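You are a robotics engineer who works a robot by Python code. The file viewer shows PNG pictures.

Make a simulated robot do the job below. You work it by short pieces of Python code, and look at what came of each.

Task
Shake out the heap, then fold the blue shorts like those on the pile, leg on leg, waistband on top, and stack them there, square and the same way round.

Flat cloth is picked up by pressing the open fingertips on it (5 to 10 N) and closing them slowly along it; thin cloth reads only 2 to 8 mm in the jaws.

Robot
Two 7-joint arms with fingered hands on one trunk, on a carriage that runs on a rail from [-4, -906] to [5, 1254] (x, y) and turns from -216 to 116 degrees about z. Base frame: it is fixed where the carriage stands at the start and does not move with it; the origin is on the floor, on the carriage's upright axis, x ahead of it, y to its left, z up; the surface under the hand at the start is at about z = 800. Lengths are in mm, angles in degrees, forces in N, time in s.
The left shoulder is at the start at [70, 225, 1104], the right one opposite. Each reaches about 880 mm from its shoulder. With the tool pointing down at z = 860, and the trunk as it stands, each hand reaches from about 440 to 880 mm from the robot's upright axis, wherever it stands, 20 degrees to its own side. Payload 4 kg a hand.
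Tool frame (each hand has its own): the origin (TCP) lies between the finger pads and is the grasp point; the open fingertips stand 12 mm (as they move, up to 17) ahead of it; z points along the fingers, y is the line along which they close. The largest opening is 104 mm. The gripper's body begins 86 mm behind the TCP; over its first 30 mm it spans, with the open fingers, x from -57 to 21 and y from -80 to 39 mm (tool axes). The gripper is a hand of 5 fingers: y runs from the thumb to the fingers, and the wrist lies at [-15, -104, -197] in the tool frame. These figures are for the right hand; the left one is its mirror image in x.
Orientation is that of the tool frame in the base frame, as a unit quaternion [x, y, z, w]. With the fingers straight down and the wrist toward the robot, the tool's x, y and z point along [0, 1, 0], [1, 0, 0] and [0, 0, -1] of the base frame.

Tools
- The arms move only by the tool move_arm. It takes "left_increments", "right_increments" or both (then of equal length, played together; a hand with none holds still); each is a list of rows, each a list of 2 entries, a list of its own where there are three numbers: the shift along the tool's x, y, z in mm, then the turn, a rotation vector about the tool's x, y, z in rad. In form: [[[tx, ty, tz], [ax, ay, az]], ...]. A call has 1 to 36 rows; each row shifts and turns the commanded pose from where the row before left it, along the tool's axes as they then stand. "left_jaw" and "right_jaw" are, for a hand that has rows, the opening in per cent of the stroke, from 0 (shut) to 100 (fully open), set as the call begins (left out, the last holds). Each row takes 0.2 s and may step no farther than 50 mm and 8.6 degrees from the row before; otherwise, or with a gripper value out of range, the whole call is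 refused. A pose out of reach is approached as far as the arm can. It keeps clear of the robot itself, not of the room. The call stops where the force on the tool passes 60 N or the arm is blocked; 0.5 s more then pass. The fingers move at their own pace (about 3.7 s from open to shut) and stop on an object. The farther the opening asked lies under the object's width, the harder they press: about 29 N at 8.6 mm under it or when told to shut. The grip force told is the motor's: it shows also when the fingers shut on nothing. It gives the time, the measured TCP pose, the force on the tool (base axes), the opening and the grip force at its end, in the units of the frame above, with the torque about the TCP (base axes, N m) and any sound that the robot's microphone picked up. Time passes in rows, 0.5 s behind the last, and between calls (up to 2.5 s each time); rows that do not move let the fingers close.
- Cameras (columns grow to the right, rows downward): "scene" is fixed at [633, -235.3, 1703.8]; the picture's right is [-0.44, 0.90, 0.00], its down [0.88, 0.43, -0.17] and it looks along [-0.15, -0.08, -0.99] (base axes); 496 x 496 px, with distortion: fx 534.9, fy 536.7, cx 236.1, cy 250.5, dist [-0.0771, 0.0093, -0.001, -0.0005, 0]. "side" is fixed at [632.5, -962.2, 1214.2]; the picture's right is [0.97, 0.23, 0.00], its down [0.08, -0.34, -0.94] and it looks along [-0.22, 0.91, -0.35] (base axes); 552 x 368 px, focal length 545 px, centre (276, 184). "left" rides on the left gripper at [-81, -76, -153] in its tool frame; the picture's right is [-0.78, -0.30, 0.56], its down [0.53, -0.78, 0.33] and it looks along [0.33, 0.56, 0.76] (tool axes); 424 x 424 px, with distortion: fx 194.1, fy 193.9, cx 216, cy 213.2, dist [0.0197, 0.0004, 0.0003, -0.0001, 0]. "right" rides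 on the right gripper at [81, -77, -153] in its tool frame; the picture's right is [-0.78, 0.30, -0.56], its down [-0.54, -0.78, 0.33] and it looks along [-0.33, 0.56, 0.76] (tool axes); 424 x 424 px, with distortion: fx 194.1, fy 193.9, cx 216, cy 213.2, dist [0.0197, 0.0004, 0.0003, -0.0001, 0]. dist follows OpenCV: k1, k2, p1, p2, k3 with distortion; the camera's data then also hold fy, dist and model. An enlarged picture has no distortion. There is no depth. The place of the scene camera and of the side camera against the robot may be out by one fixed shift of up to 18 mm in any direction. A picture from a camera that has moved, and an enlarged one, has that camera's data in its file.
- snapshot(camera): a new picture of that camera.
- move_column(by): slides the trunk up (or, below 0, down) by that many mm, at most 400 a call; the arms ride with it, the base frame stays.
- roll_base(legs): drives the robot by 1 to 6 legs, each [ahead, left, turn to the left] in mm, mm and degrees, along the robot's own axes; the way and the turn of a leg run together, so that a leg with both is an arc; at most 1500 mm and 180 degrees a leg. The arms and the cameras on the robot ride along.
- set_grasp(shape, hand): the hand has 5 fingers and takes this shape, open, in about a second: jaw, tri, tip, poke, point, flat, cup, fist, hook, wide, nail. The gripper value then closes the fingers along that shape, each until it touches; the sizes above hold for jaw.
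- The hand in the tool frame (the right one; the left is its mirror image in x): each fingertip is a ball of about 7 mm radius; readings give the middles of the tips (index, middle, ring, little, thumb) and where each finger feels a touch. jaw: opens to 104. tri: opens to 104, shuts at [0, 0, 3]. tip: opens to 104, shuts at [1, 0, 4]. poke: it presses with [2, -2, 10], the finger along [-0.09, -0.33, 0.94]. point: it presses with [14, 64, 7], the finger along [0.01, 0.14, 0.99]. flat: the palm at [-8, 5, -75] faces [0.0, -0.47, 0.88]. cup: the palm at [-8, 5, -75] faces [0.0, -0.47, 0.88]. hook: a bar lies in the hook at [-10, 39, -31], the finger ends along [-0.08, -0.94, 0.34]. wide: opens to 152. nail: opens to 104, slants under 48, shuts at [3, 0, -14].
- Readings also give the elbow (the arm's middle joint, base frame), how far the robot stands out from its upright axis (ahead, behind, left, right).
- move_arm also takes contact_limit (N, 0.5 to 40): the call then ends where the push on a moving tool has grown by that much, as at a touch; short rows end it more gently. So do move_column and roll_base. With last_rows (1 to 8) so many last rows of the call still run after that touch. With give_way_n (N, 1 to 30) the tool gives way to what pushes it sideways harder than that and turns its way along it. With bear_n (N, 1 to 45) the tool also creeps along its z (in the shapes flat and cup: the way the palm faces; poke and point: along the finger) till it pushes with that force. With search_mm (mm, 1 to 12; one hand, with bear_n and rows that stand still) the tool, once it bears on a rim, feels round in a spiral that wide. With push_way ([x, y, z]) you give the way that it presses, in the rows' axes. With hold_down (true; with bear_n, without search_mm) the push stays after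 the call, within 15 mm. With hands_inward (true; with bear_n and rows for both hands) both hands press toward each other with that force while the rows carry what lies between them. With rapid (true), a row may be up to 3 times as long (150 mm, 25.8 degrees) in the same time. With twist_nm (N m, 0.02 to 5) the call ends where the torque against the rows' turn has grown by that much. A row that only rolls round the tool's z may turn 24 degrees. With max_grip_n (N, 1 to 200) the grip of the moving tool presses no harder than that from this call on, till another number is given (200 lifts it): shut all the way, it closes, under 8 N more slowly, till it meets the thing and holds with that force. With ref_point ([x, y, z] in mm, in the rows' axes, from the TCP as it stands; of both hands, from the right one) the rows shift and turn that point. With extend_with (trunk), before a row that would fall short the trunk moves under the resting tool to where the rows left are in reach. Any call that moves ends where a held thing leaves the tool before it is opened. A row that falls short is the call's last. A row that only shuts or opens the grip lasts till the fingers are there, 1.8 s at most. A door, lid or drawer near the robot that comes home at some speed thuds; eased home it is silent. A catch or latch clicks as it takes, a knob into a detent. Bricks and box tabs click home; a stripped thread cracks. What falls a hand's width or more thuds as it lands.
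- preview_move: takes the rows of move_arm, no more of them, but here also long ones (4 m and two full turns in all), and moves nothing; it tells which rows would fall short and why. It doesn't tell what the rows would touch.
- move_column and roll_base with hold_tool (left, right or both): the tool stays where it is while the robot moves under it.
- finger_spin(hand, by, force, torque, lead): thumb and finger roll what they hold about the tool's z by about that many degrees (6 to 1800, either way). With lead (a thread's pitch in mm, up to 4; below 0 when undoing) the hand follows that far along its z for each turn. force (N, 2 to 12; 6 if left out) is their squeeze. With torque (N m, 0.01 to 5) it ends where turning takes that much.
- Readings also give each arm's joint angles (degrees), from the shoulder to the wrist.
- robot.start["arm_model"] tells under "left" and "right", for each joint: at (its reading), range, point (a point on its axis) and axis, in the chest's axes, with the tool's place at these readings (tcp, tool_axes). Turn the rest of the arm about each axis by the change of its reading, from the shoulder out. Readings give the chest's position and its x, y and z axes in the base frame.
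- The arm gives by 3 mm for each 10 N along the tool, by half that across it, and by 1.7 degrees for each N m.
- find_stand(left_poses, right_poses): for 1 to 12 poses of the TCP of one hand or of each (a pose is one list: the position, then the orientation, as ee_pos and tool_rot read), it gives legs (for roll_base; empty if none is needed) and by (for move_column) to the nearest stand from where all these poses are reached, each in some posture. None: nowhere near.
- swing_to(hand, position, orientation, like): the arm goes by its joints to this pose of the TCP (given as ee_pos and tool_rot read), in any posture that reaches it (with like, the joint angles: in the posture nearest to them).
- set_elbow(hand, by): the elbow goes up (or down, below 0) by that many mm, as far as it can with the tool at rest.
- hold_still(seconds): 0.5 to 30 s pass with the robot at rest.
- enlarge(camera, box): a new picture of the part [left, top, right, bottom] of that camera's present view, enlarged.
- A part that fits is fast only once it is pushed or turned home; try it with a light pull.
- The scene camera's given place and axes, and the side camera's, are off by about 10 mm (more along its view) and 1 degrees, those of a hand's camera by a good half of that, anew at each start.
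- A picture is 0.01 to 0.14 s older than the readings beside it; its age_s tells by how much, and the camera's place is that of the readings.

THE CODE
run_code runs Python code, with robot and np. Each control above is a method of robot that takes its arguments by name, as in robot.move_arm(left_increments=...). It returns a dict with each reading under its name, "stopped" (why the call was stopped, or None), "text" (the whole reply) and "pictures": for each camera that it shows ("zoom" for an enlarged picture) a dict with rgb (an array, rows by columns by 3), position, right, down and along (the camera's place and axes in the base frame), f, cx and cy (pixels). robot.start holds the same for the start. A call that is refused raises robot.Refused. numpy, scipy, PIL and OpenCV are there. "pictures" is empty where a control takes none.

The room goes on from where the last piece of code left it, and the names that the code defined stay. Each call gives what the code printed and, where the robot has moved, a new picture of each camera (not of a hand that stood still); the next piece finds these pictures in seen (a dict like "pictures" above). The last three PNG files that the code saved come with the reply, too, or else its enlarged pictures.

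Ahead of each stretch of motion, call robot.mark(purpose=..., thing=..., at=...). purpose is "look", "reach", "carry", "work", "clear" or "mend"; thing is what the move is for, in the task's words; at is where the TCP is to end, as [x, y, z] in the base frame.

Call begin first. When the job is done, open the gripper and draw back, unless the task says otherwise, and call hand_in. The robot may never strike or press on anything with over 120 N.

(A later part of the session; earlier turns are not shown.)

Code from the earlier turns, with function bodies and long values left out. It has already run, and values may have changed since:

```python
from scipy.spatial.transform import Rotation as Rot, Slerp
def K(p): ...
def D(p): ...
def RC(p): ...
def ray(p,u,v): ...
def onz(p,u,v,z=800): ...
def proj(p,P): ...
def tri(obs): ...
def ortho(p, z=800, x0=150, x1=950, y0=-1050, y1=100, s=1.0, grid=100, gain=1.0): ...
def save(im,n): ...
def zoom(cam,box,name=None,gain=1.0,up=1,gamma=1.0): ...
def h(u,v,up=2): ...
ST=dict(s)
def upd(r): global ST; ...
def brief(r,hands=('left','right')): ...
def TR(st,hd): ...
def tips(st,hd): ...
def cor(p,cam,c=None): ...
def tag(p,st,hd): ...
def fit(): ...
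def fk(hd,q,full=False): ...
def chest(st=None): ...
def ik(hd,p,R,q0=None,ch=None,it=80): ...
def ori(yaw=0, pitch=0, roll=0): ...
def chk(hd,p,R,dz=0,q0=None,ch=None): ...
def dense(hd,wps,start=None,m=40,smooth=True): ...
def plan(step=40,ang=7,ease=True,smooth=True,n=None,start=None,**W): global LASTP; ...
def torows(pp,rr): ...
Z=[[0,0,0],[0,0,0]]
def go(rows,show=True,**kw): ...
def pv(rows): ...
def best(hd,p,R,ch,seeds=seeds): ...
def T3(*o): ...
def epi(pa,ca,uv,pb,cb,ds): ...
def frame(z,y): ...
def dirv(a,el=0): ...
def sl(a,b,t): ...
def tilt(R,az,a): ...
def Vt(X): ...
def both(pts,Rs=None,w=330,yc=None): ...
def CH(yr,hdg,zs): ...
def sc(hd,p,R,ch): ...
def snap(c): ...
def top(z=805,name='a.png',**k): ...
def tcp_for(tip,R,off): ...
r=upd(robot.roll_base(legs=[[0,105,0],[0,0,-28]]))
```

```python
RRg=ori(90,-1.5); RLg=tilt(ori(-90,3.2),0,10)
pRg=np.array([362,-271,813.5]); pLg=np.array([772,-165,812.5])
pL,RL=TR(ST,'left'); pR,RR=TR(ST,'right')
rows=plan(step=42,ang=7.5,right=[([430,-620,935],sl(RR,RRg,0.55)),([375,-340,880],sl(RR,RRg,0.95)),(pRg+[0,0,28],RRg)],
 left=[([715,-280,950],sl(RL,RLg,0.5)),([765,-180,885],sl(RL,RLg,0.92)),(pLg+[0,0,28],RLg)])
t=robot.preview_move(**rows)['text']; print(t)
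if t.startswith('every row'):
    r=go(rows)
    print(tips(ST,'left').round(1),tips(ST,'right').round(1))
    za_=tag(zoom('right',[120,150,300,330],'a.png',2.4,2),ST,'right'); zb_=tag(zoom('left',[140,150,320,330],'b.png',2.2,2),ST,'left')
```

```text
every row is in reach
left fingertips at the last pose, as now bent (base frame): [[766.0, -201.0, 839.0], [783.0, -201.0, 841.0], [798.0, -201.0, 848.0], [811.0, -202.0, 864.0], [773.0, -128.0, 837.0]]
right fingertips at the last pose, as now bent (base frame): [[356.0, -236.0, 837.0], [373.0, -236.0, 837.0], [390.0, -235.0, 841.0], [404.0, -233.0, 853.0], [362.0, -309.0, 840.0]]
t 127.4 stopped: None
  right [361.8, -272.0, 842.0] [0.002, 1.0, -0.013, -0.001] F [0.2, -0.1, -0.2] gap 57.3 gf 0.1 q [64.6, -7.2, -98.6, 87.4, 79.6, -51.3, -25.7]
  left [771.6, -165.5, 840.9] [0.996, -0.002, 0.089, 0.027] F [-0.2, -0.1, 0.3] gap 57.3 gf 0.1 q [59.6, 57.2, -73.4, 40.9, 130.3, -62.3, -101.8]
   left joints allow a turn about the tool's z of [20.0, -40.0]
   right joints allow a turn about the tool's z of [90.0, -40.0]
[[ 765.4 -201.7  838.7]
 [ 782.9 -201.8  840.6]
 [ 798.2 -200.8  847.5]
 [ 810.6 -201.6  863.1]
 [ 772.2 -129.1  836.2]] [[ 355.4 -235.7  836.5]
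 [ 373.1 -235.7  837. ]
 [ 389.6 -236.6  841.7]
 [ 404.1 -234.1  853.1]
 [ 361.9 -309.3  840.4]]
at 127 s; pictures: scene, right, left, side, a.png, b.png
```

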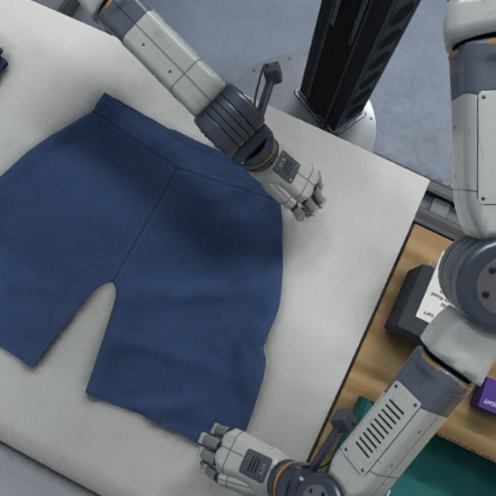

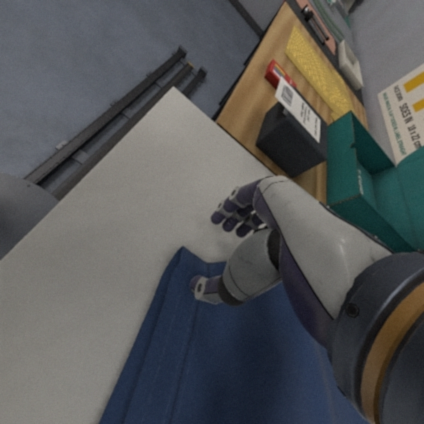

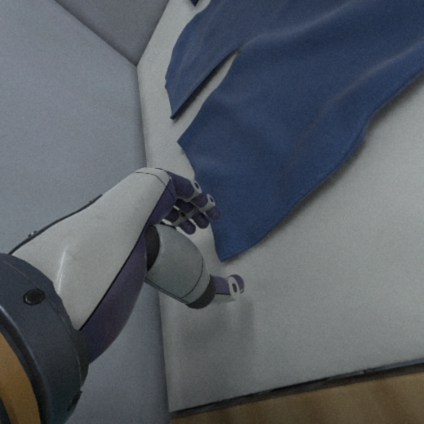

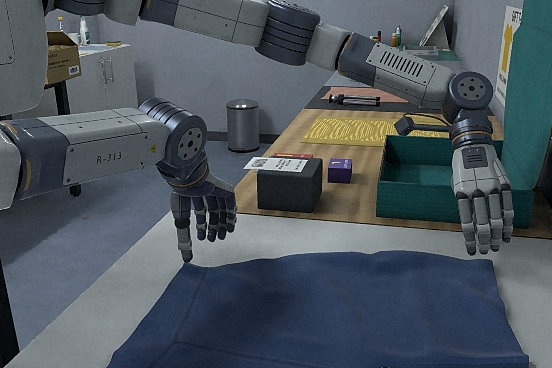

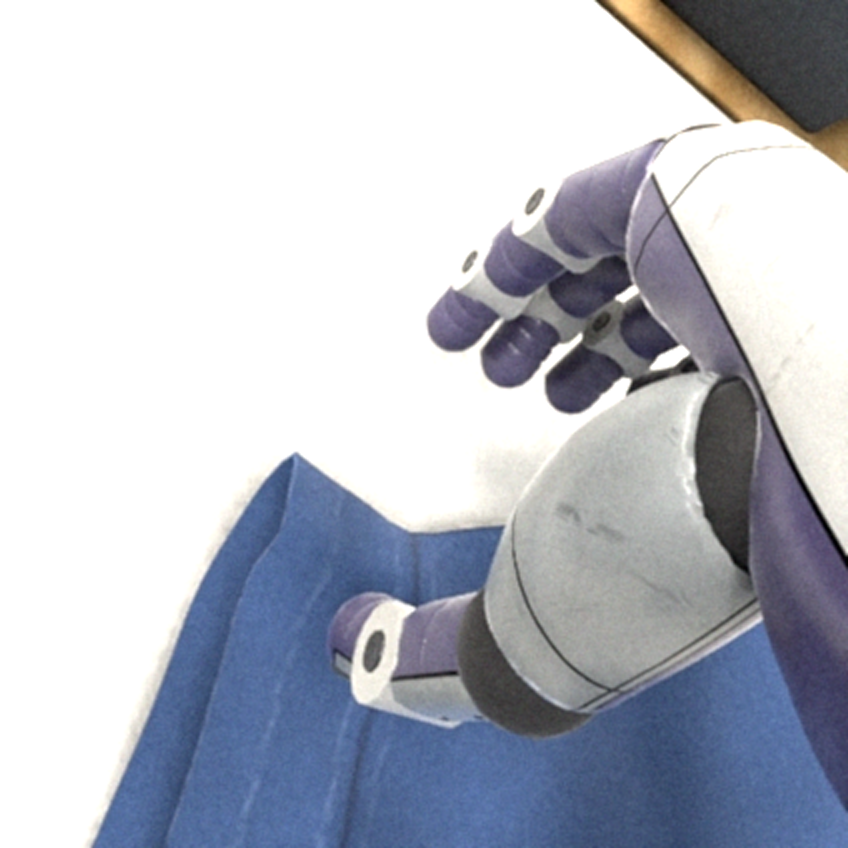

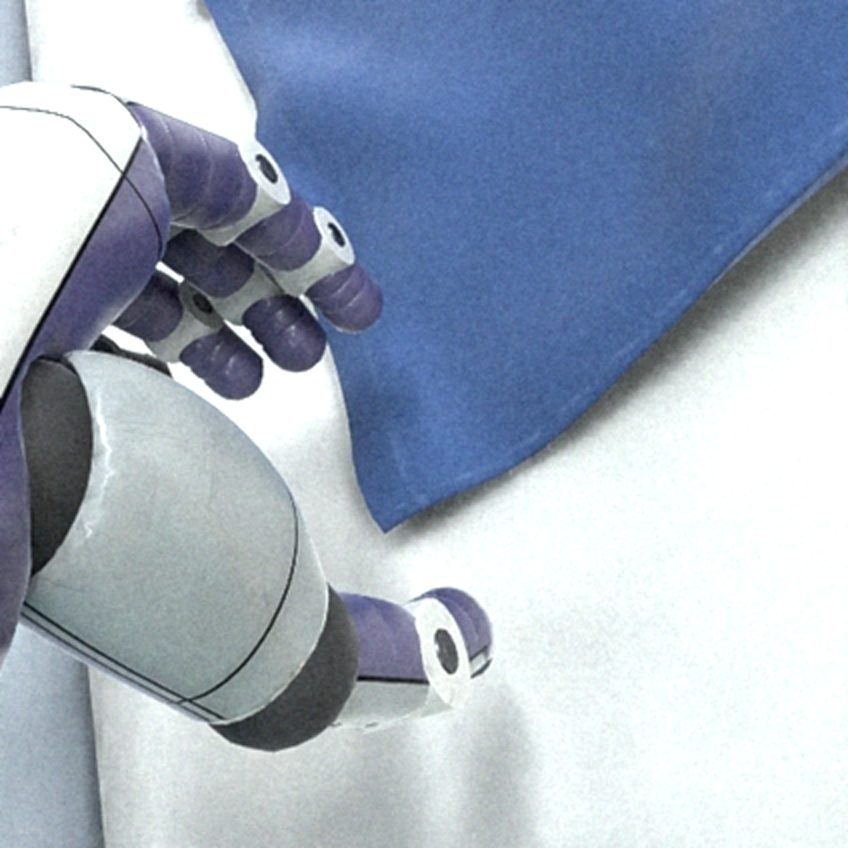

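```python
for uv in((296,453),(412,531)): print('waist',[onz(cor(za_,'right'),*h(*uv),z).round() for z in(803,812)])
for uv in((385,533),(500,475)): print('hem',[onz(cor(zb_,'left'),*h(*uv),z).round() for z in(803,812)])
rows=plan(step=8,ease=False,right=[([363,-271,816],RRg)],left=[([772,-166,815],RLg)])
robot.mark(purpose='reach',thing='left waist and hem corners of the blue shorts',at=[363,-271,812])
r=go(rows)
r=go({'left_increments':[Z]*5,'right_increments':[Z]*5},bear_n=6)
print(tips(ST,'left').round(1),tips(ST,'right').round(1)); print([(k,v) for k,v in r.items() if 'touch' in k or 'feel' in k])
za_=tag(zoom('right',[120,150,300,330],'a.png',2.4,2),ST,'right'); zb_=tag(zoom('left',[140,150,320,330],'b.png',2.2,2),ST,'left')
```

```text
waist [array([ 343., -271.,  803.]), array([ 340., -275.,  812.])]
waist [array([ 379., -274.,  803.]), array([ 375., -277.,  812.])]
hem [array([ 806., -169.,  803.]), array([ 799., -164.,  812.])]
hem [array([ 769., -164.,  803.]), array([ 764., -160.,  812.])]
t 128.7 stopped: None
  right [363.0, -270.9, 816.0] [-0.003, 1.0, -0.013, -0.001] F [-0.2, 0.0, -0.2] gap 57.3 gf 0.1 q [56.8, -7.1, -94.4, 84.0, 74.4, -55.3, -30.6]
  left [772.2, -165.8, 815.5] [0.996, -0.002, 0.088, 0.028] F [-0.6, -0.1, 0.0] gap 57.3 gf 0.0 q [57.8, 53.8, -72.6, 35.1, 131.5, -62.6, -105.7]
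   left joints allow a turn about the tool's z of [10.0, -40.0]
   right joints allow a turn about the tool's z of [80.0, -30.0]
t 130.3 stopped: None
  left [772.7, -166.2, 814.0] [0.996, 0.0, 0.086, 0.026] F [-1.2, 0.5, 4.7] gap 56.9 gf 0.1 q [58.0, 52.7, -72.5, 33.2, 131.2, -63.3, -105.9]
  right [362.5, -270.7, 812.6] [-0.003, 1.0, -0.012, 0.001] F [0.2, -0.1, 5.6] gap 57.3 gf 0.0 q [56.4, -7.2, -94.6, 83.6, 74.3, -54.9, -31.1]
   left_mean force [-0.96, 0.39, 4.15]
   left_touch [None, None, None, None, [-3.5, -41.1, 10.4]]
   right_mean force [0.21, -0.09, 4.28]
   right_touch [[9.6, 37.6, 12.5], [-7.1, 35.2, 12.7], None, None, None]
   left joints allow a turn about the tool's z of [10.0, -50.0]
   right joints allow a turn about the tool's z of [80.0, -30.0]
[[ 766.6 -202.4  811.8]
 [ 784.1 -202.4  813.5]
 [ 799.5 -201.4  820.4]
 [ 812.  -202.2  835.9]
 [ 773.1 -129.8  809.3]] [[ 355.8 -234.5  807.1]
 [ 373.5 -234.2  807.7]
 [ 390.  -235.   812.5]
 [ 404.3 -232.4  824. ]
 [ 363.  -307.9  810.9]]
[('left_touch', [None, None, None, None, [-3.5, -41.1, 10.4]]), ('right_touch', [[9.6, 37.6, 12.5], [-7.1, 35.2, 12.7], None, None, None])]
at 130 s; pictures: scene, right, left, side, a.png, b.png
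```

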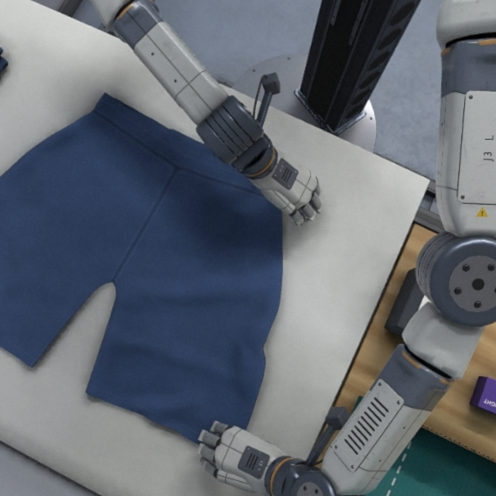

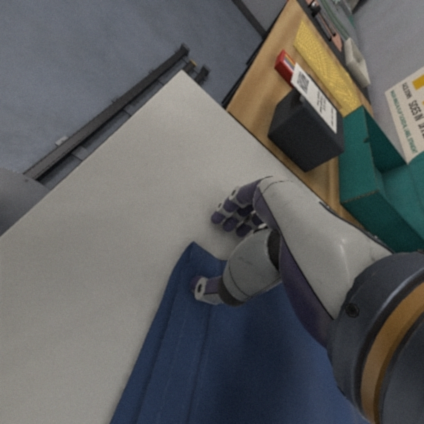

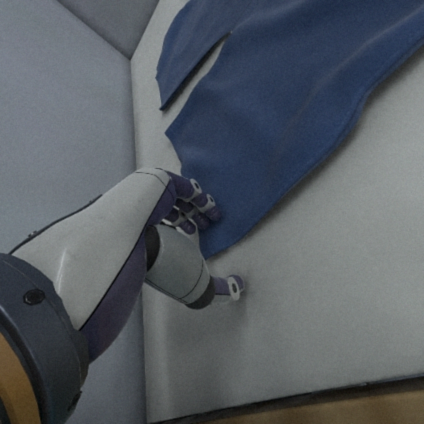

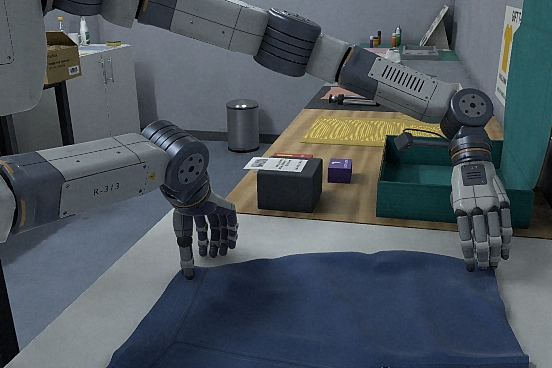

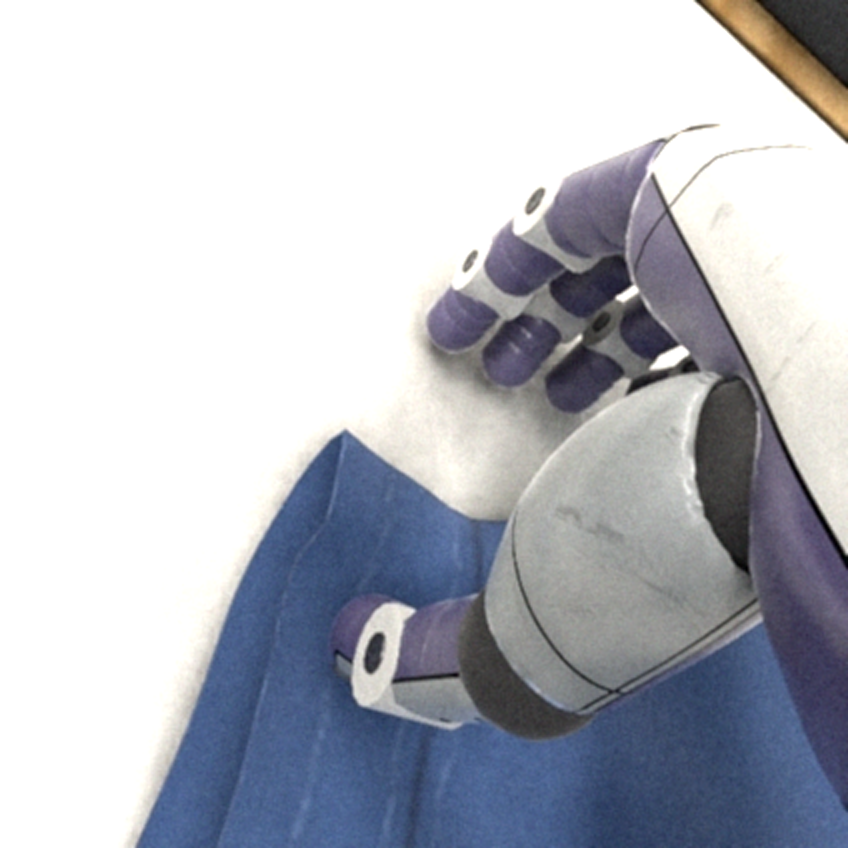

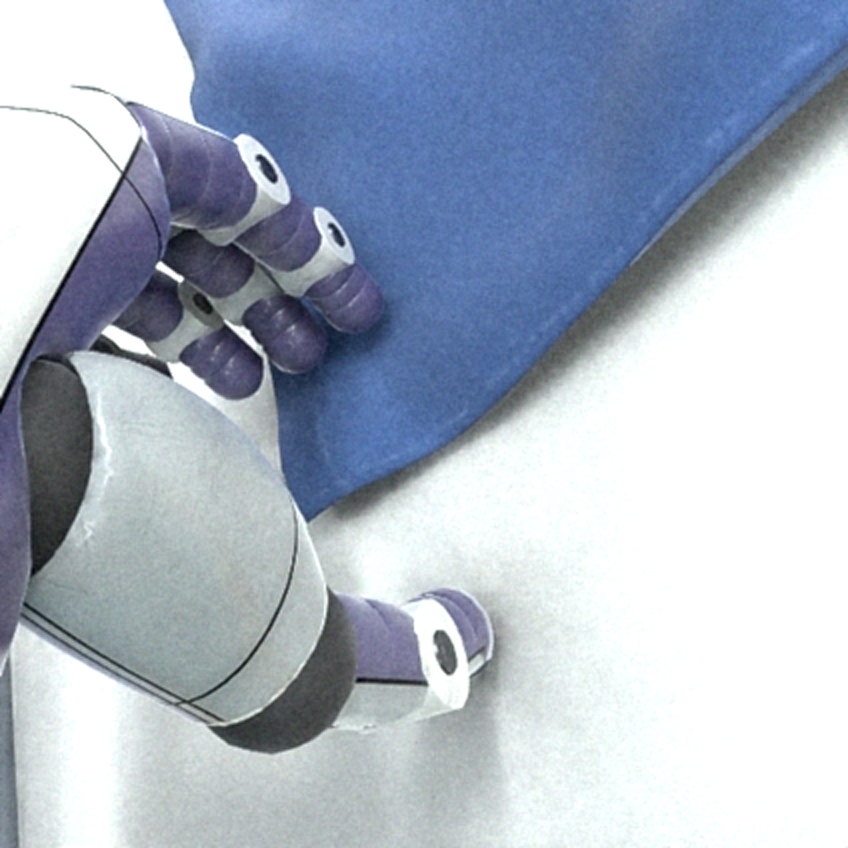

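```python
def scoop(hd,d,dpitch,n=10,extra=3):
    p,R=TR(ST,hd); pp=[p];rr=[R]
    for i in range(1,n+1):
        pp.append(p+np.array(d)*i/n); rr.append(R*Rot.from_euler('x',-dpitch*min(1,i/2),degrees=True))
    return torows(np.array(pp),Rot.concatenate(rr))+[Z]*extra
print((ori(0,0)*Rot.from_euler('x',-10,degrees=True)).apply([0,0,1]),ori(0,10).apply([0,0,1]))
rows={'right_increments':scoop('right',[0,-24,0],1.2),'left_increments':scoop('left',[0,-24,0],-1.0)}
robot.mark(purpose='reach',thing='left waist and hem corners of the blue shorts',at=[363,-295,812])
r=go(rows,left_jaw=0,right_jaw=0,bear_n=6)
print(tips(ST,'left').round(1),tips(ST,'right').round(1))
za_=tag(zoom('right',[120,150,300,330],'a.png',2.4,2),ST,'right'); zb_=tag(zoom('left',[140,150,320,330],'b.png',2.2,2),ST,'left')
```

```text
[ 0.17364818  0.         -0.98480775] [ 0.17364818  0.         -0.98480775]
t 133.5 stopped: None
  right [362.5, -294.5, 813.5] [-0.003, 1.0, -0.002, 0.004] F [-0.2, -0.1, 5.5] gap 0.0 gf 29.3 q [56.4, -2.9, -93.5, 86.4, 75.7, -54.4, -33.5]
  left [772.9, -190.2, 814.7] [0.996, 0.001, 0.087, 0.021] F [-0.6, 0.6, 6.2] gap 0.0 gf 28.7 q [58.5, 52.4, -73.1, 37.1, 129.0, -60.3, -101.9]
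   left_mean force [-0.19, -0.47, 6.4]
   right_mean force [-0.09, 0.29, 5.65]
   left joints allow a turn about the tool's z of [10.0, -40.0]
   right joints allow a turn about the tool's z of [90.0, -50.0]
[[ 767.3 -195.4  809.3]
 [ 786.  -190.4  813.1]
 [ 800.4 -190.   819.5]
 [ 813.  -190.6  834.1]
 [ 774.2 -184.5  811.2]] [[ 356.6 -294.   810.7]
 [ 371.6 -291.8  809.4]
 [ 390.1 -293.6  813.3]
 [ 403.9 -292.6  825.6]
 [ 362.4 -309.7  811.8]]
at 134 s; pictures: scene, right, left, side, a.png, b.png
```

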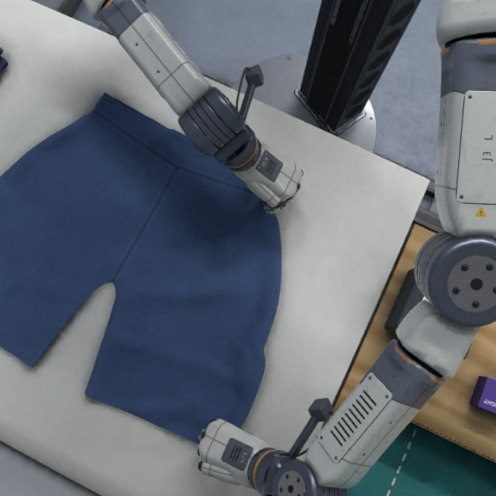

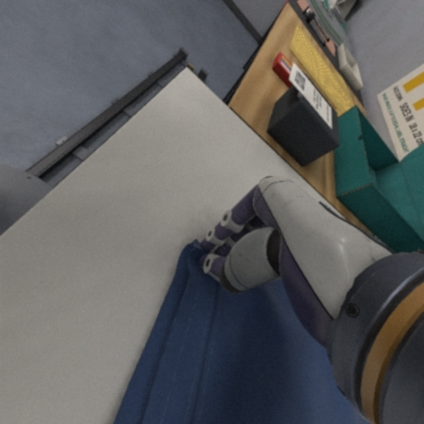

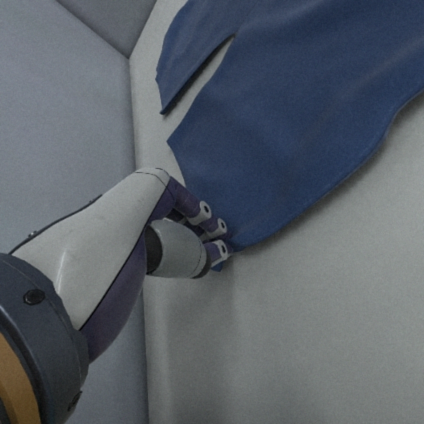

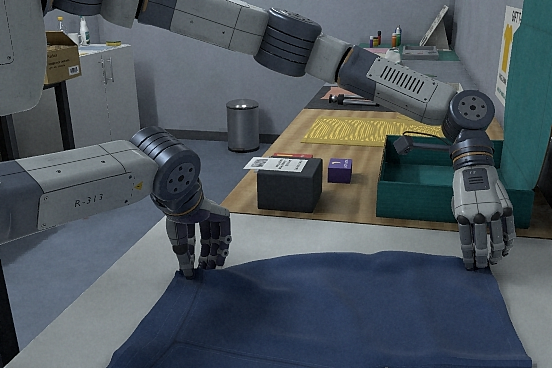

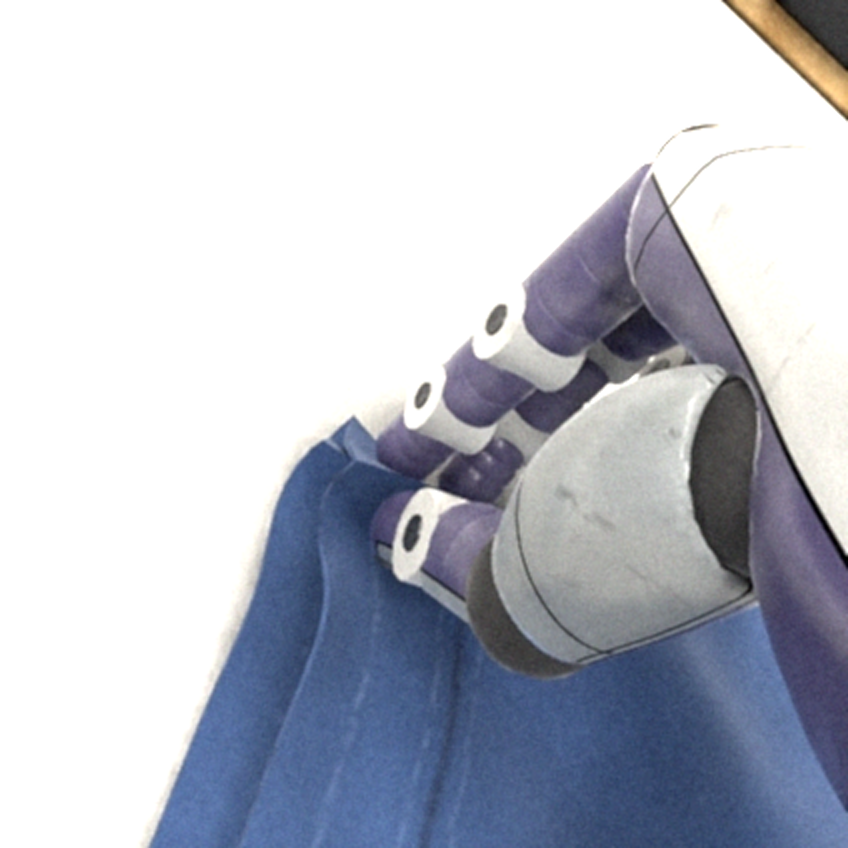

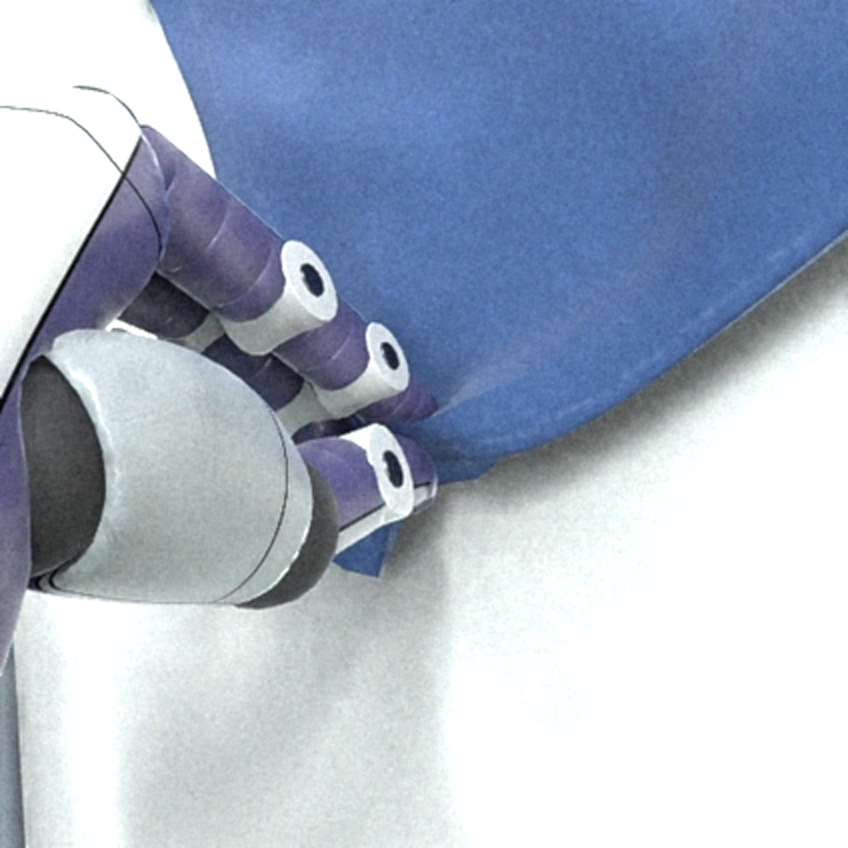

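```python
RRf=ori(90,8); RLf=tilt(ori(-90,0),0,12)
rows=plan(step=22,right=[([362,-300,840],ori(90,1)),([361,-325,872],ori(90,4)),([360,-358,888],RRf)],
 left=[([772,-202,852],tilt(ori(-90,2),0,10)),([773,-275,915],tilt(ori(-90,1),0,11)),([776,-375,945],RLf)])
print(np.linalg.norm(LASTP['left'][0]-LASTP['right'][0],axis=1).round())
robot.mark(purpose='work',thing='blue shorts (fold leg on leg)',at=[356,-625,825])
r=go(rows)
```

```text
[423. 423. 422. 421. 420. 419. 418. 417. 417. 417. 418. 419. 420.]
t 137.1 stopped: None
  right [361.0, -358.6, 884.4] [0.001, 0.998, 0.069, -0.004] F [0.3, 0.5, -0.4] gap 0.0 gf 29.2 q [58.5, 10.5, -84.3, 98.6, 86.4, -57.0, -39.5]
  left [775.3, -375.3, 940.2] [0.995, -0.004, 0.103, 0.001] F [-0.6, 0.0, -0.1] gap 0.0 gf 29.4 q [76.6, 46.2, -81.8, 57.1, 110.5, -54.4, -66.4]
   left joints allow a turn about the tool's z of [30.0, -30.0]
   right joints allow a turn about the tool's z of [120.0, -110.0]
at 137 s; pictures: scene, right, left, side
```

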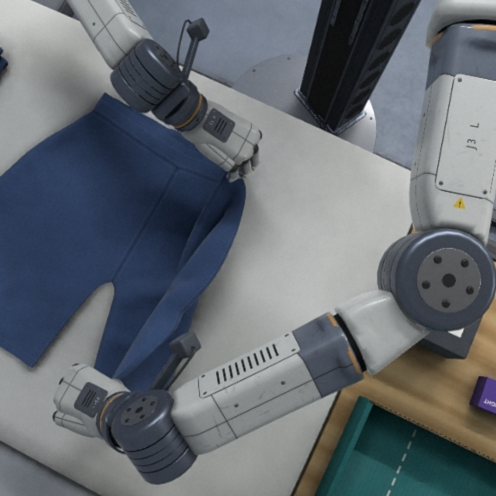

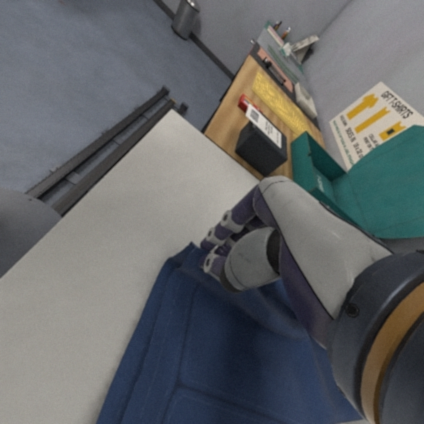

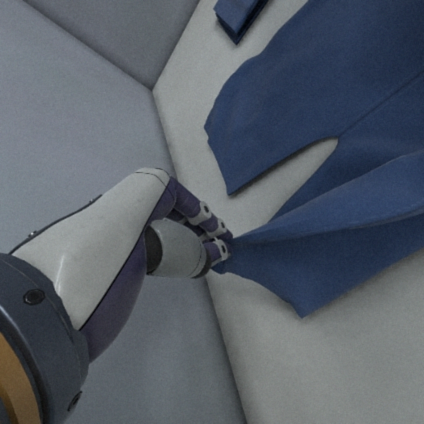

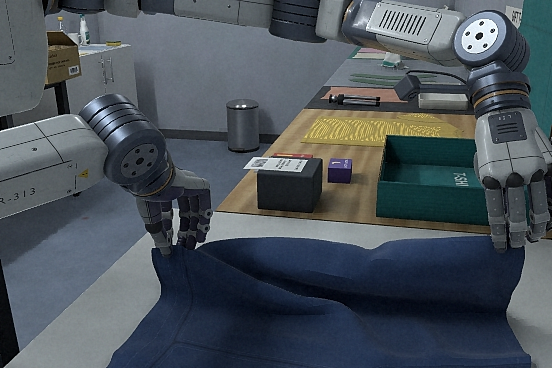

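```python
z1=zoom('side',[130,200,552,368],'a.png',2.4,2)
z2=zoom('scene',[60,150,300,430],'b.png',2.0,2)
z3=tag(zoom('left',[200,100,424,324],'c.png',2.2,2),ST,'left')
```

```text
at 137 s; pictures: a.png, b.png, c.png
```

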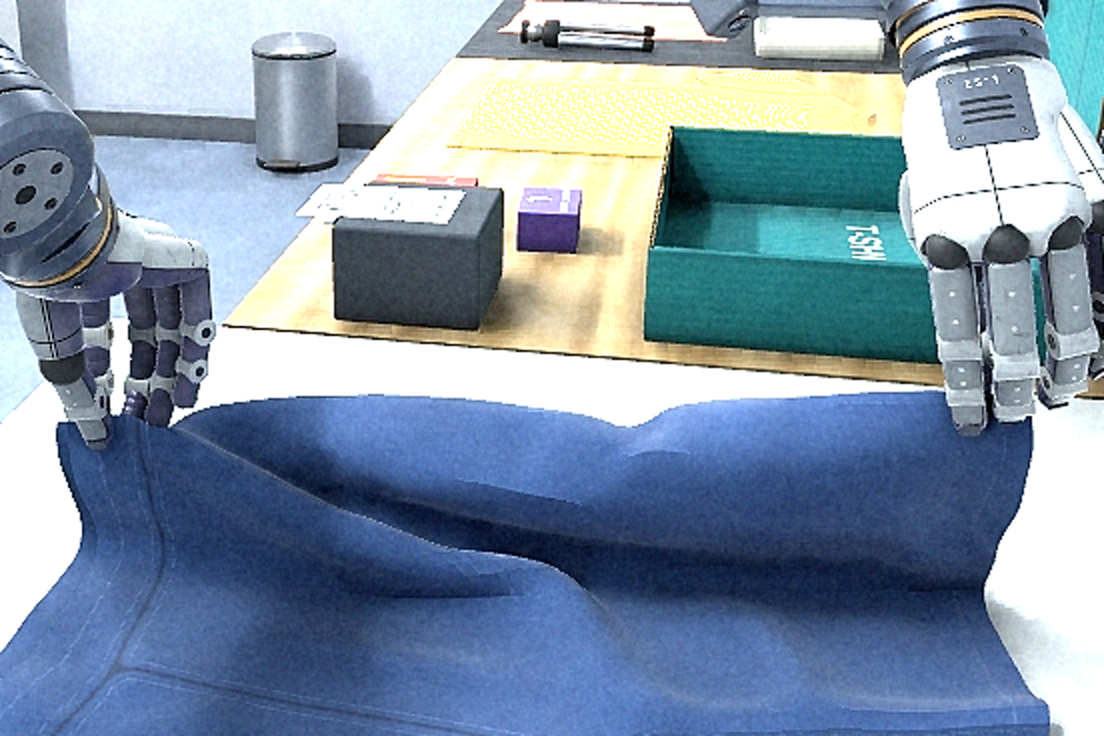

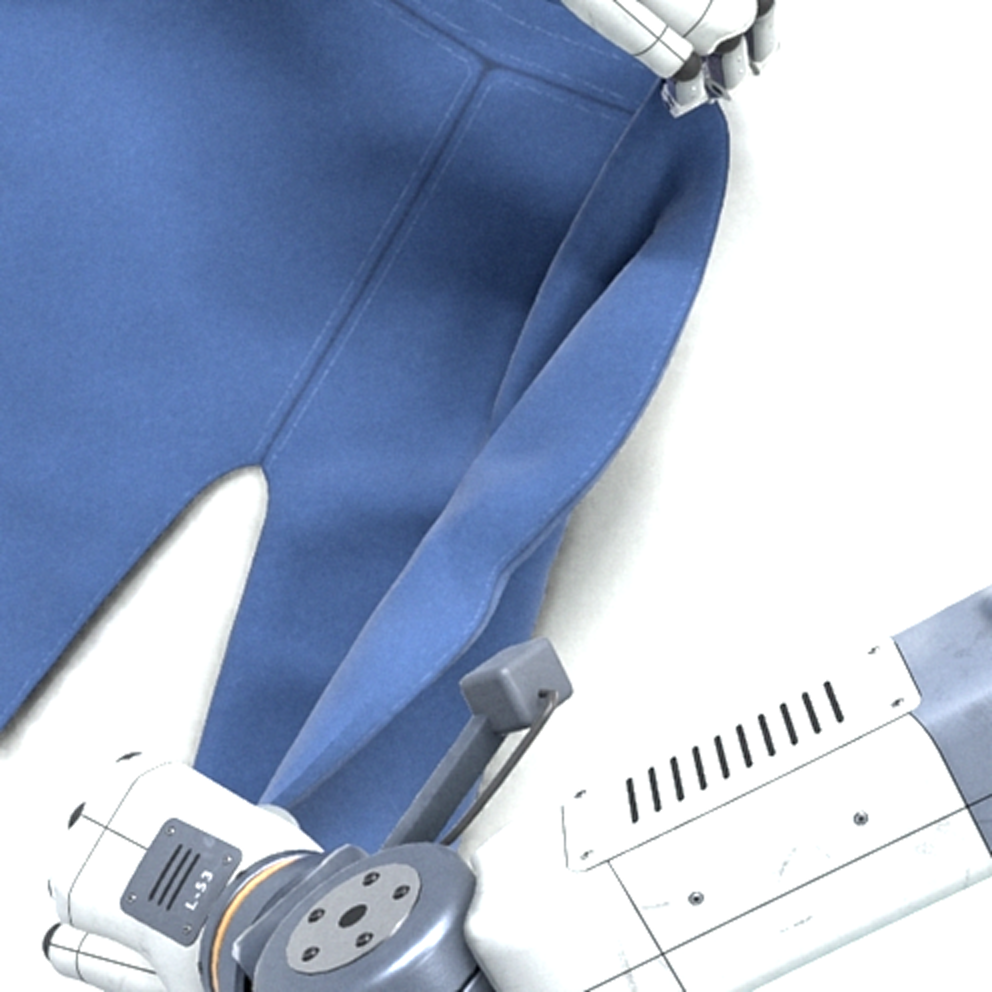

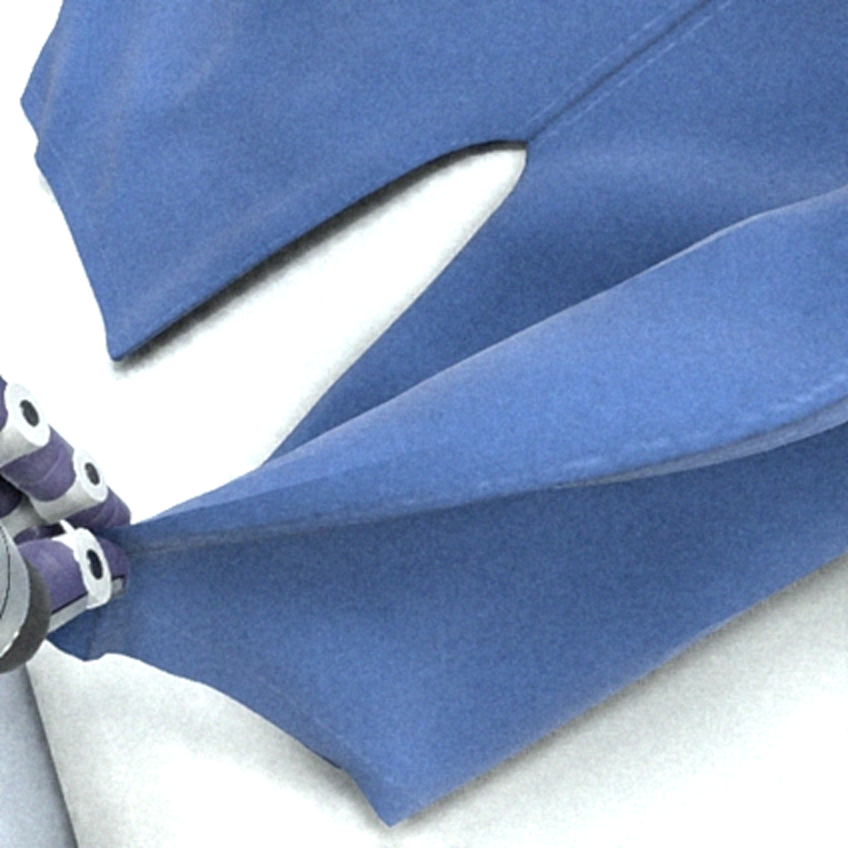

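```python
RRf=ori(90,35); RLf=tilt(ori(-90,-25),0,15)
rows=plan(step=18,ang=6,right=[([361,-364,903],RRf)],left=[([776,-400,1000],RLf)])
print(np.linalg.norm(LASTP['left'][0]-LASTP['right'][0],axis=1).round())
t=robot.preview_move(**rows)['text']; print(t)
if t.startswith('every row'):
    r=go(rows)
    z1=zoom('side',[130,170,552,368],'a.png',2.4,2)
```

```text
[418. 419. 421. 422. 424. 427. 428.]
every row is in reach
left fingertips at the last pose, as now bent (base frame): [[771.0, -404.0, 991.0], [787.0, -400.0, 997.0], [803.0, -401.0, 1007.0], [815.0, -407.0, 1021.0], [775.0, -395.0, 999.0]]
right fingertips at the last pose, as now bent (base frame): [[355.0, -361.0, 901.0], [374.0, -359.0, 900.0], [389.0, -363.0, 903.0], [403.0, -370.0, 914.0], [361.0, -374.0, 894.0]]
t 139.3 stopped: None
  right [361.1, -364.0, 903.3] [0.0, 0.954, 0.3, 0.001] F [0.7, 0.0, -0.4] gap 0.0 gf 29.1 q [43.7, 17.2, -71.2, 94.9, 110.1, -53.7, -70.1]
  left [776.6, -400.1, 1000.5] [0.968, 0.028, 0.127, -0.215] F [-1.3, -0.6, -0.3] gap 0.0 gf 28.2 q [91.1, 33.8, -94.3, 54.4, 89.7, -68.8, -42.6]
   left joints allow a turn about the tool's z of [30.0, -150.0]
   right joints allow a turn about the tool's z of [30.0, -140.0]
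at 140 s; pictures: scene, right, left, side, a.png
```

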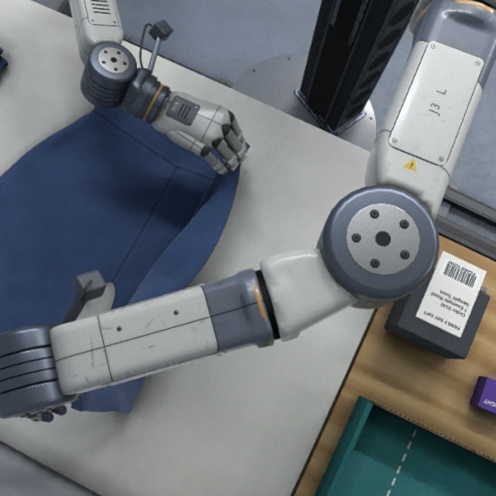

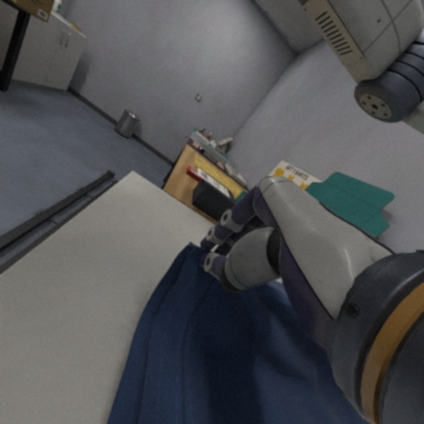

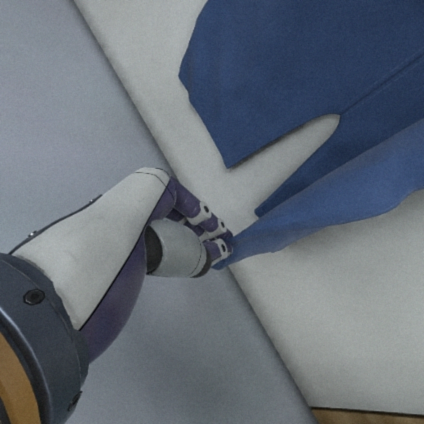

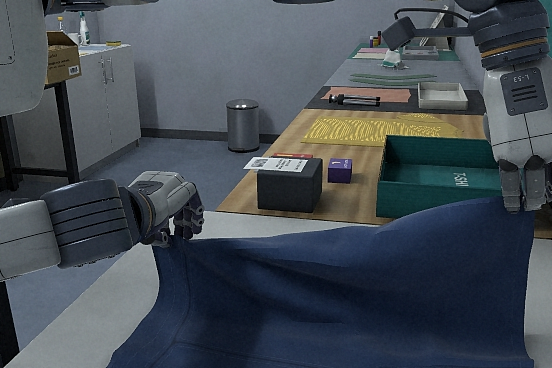

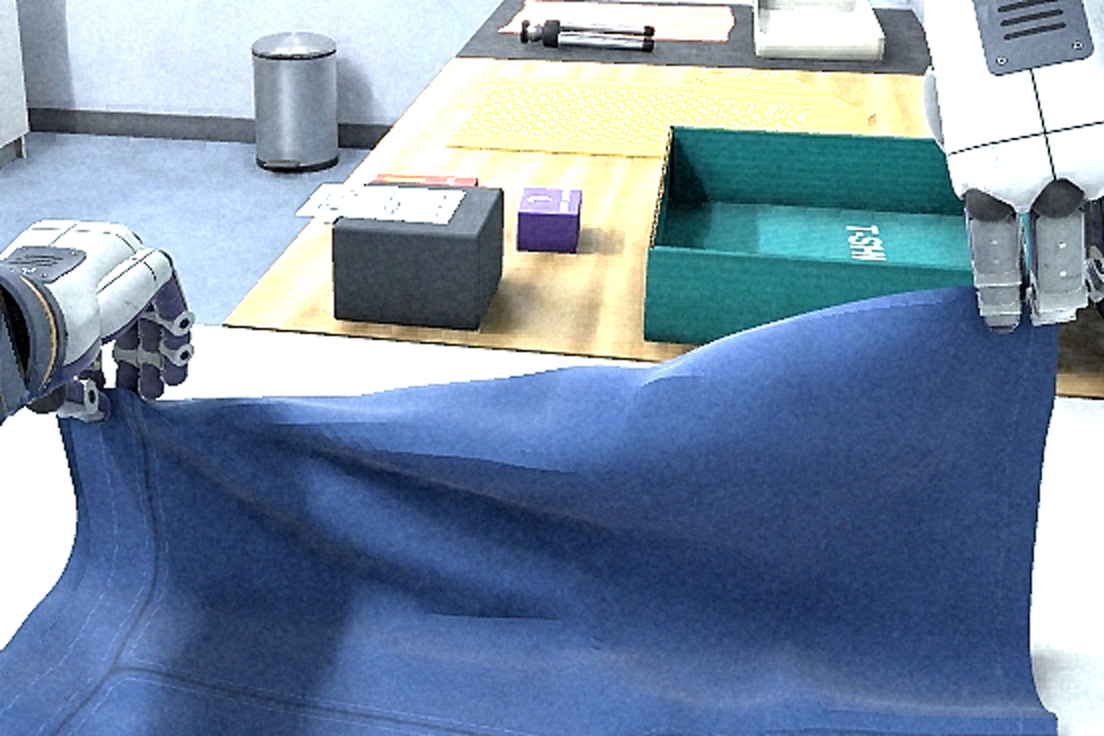

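```python
def slide(dy):
    hd_=np.radians(ST['robot x, y, heading'][2]); return [dy*np.sin(hd_),dy*np.cos(hd_),0]
r=upd(robot.roll_base(legs=[slide(-205)])); brief(r); print(r['robot x, y, heading'],r['right_elbow'])
```

```text
t 142.4 stopped: None
  left [775.4, -612.0, 999.7] [0.967, 0.028, 0.127, -0.219] F [-1.6, -1.1, -0.4] gap 0.0 gf 29.0 q [91.1, 33.8, -94.4, 54.6, 89.6, -68.8, -42.4]
  right [361.0, -575.1, 903.1] [0.0, 0.953, 0.304, 0.002] F [0.6, -0.3, -0.5] gap 0.0 gf 29.0 q [43.4, 17.2, -71.0, 94.7, 110.4, -53.8, -70.7]
[-4.3, -555.5, -27.8] [121.0, -966.0, 993.0]
at 143 s; pictures: scene, right, left, side
```

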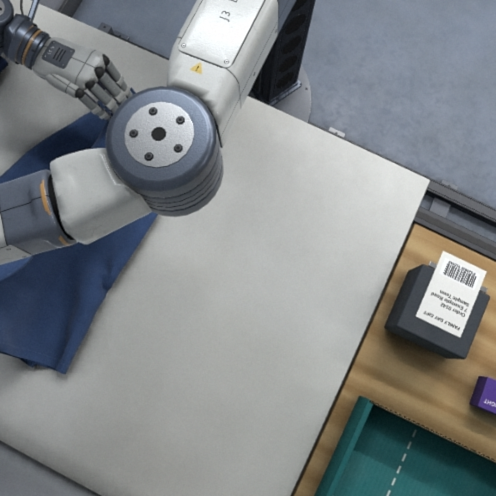

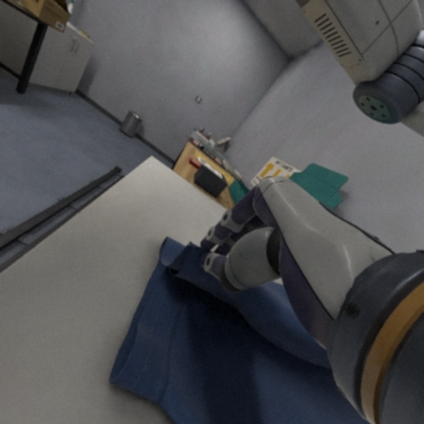

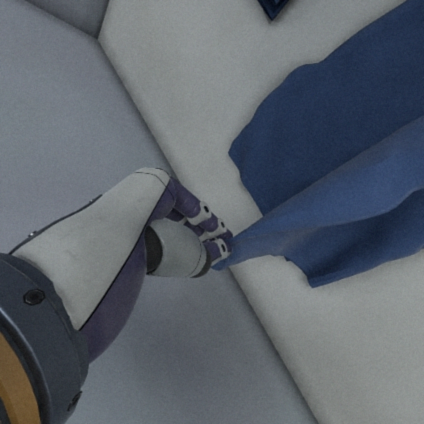

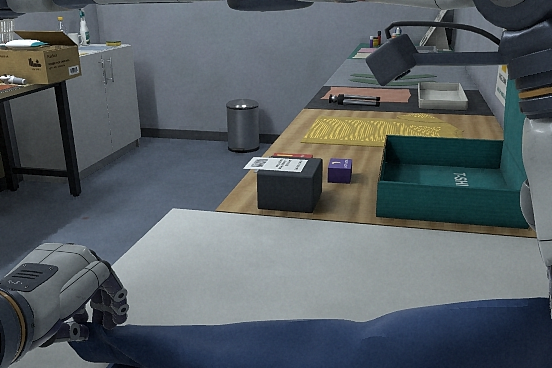

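```python
pr_=snap('right'); pl_=snap('left')
save(ortho(pr_,z=805,x0=280,x1=520,y0=-760,y1=-400,s=2.6,grid=25,gain=2.2),'a.png')
save(ortho(pl_,z=806,x0=560,x1=880,y0=-850,y1=-400,s=2.2,grid=25,gain=2),'b.png')
ps=top(name='c.png')
```

```text
at 148 s; pictures: a.png, b.png, c.png
```

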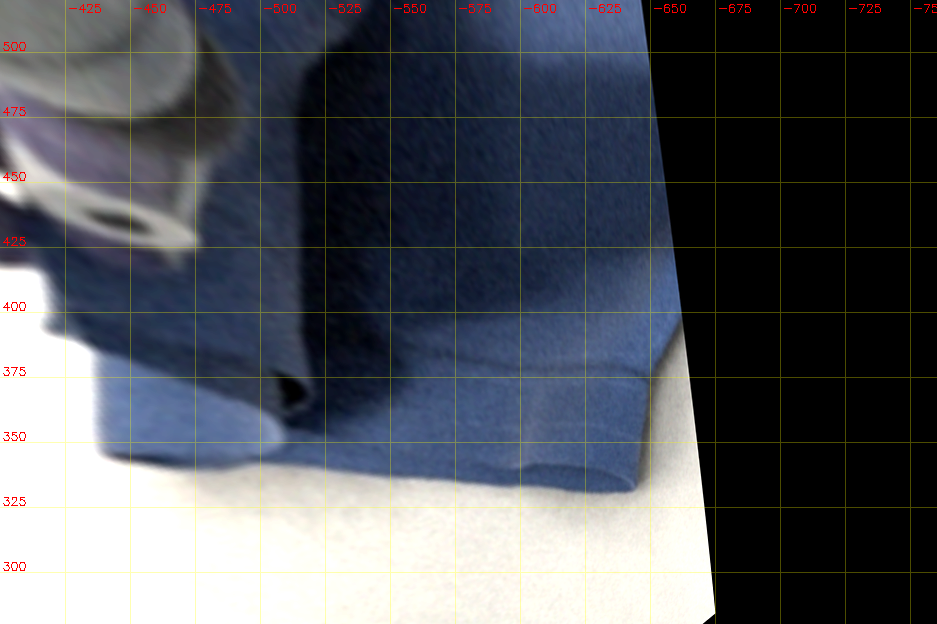

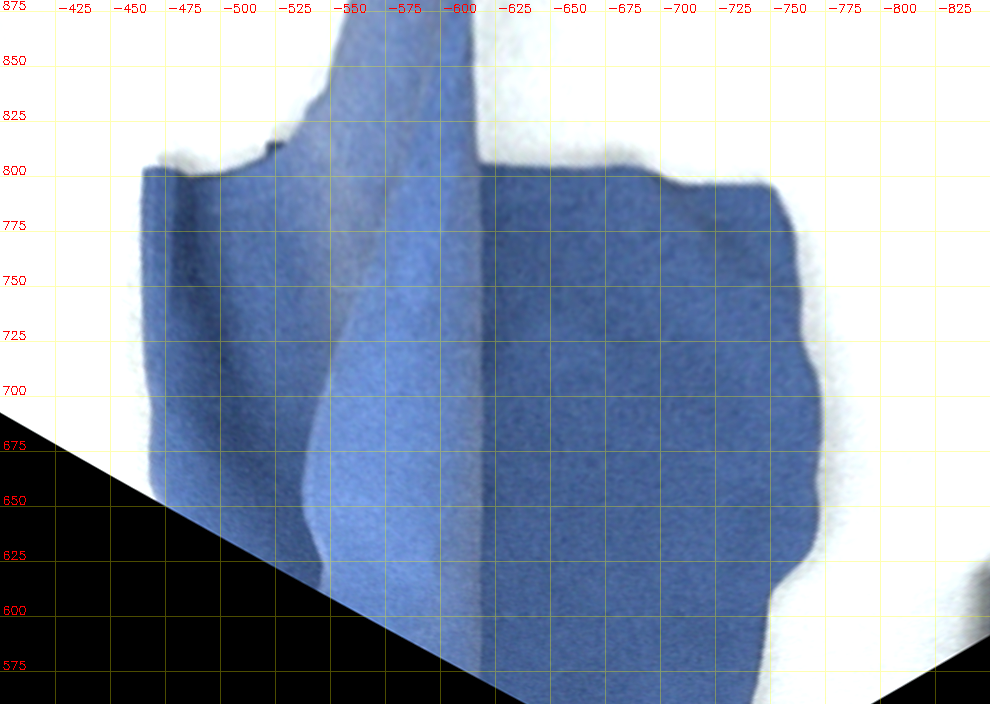

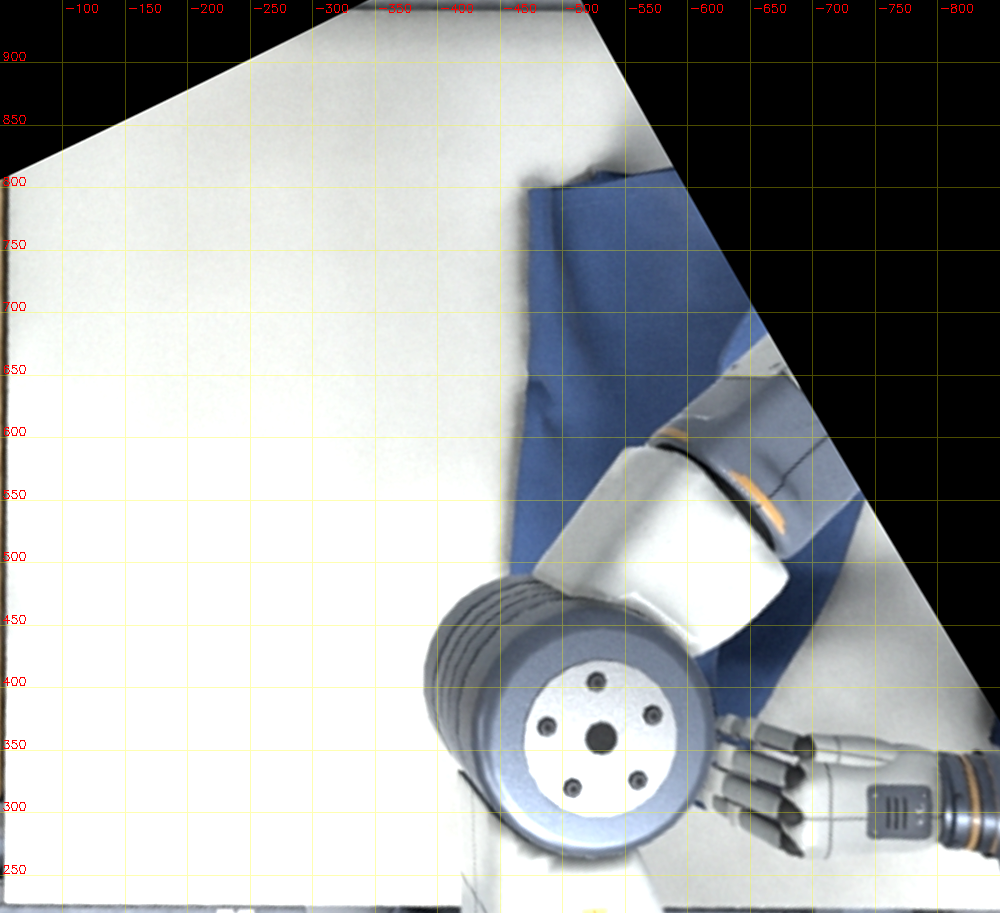

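```python
RRe=ori(90,30); RLe=tilt(ori(-90,-14),0,20)
rows=plan(step=18,ang=6,right=[([359,-603,872],ori(90,33)),([358,-623,832],RRe)],left=[([766,-700,925],tilt(ori(-90,-20),0,17)),([762,-757,838],RLe)])
print(np.linalg.norm(LASTP['left'][0]-LASTP['right'][0],axis=1).round())
t=robot.preview_move(**rows)['text']; print(t)
if t.startswith('every row'):
    robot.mark(purpose='work',thing='blue shorts (fold leg on leg)',at=[358,-623,832])
    r=go(rows)
    ps=top(name='c.png')
    z1=tag(zoom('right',[100,170,300,370],'a.png',2.6,2),ST,'right'); z2=tag(zoom('left',[150,60,424,334],'b.png',2.2,2),ST,'left')
```

```text
[427. 426. 425. 424. 423. 422. 422. 422. 422. 422. 423. 423. 424. 425.
 426.]
every row is in reach
left fingertips at the last pose, as now bent (base frame): [[757.0, -760.0, 830.0], [773.0, -755.0, 837.0], [788.0, -754.0, 849.0], [798.0, -758.0, 864.0], [760.0, -750.0, 836.0]]
right fingertips at the last pose, as now bent (base frame): [[352.0, -616.0, 830.0], [371.0, -614.0, 829.0], [386.0, -619.0, 832.0], [400.0, -625.0, 843.0], [358.0, -630.0, 824.0]]
t 154.3 stopped: None
  right [358.1, -619.7, 832.3] [0.0, 0.966, 0.257, 0.001] F [0.4, 0.2, 0.0] gap 0.0 gf 29.1 q [40.4, 20.1, -71.2, 88.0, 109.2, -57.8, -79.2]
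  left [761.2, -753.4, 838.6] [0.978, 0.021, 0.17, -0.119] F [-0.7, 0.2, 0.1] gap 0.0 gf 29.4 q [73.7, 12.4, -90.2, 30.3, 88.8, -44.5, -49.7]
   left joints allow a turn about the tool's z of [0.0, -10.0]
   right joints allow a turn about the tool's z of [40.0, -130.0]
at 157 s; pictures: scene, right, left, side, c.png, a.png, b.png
```

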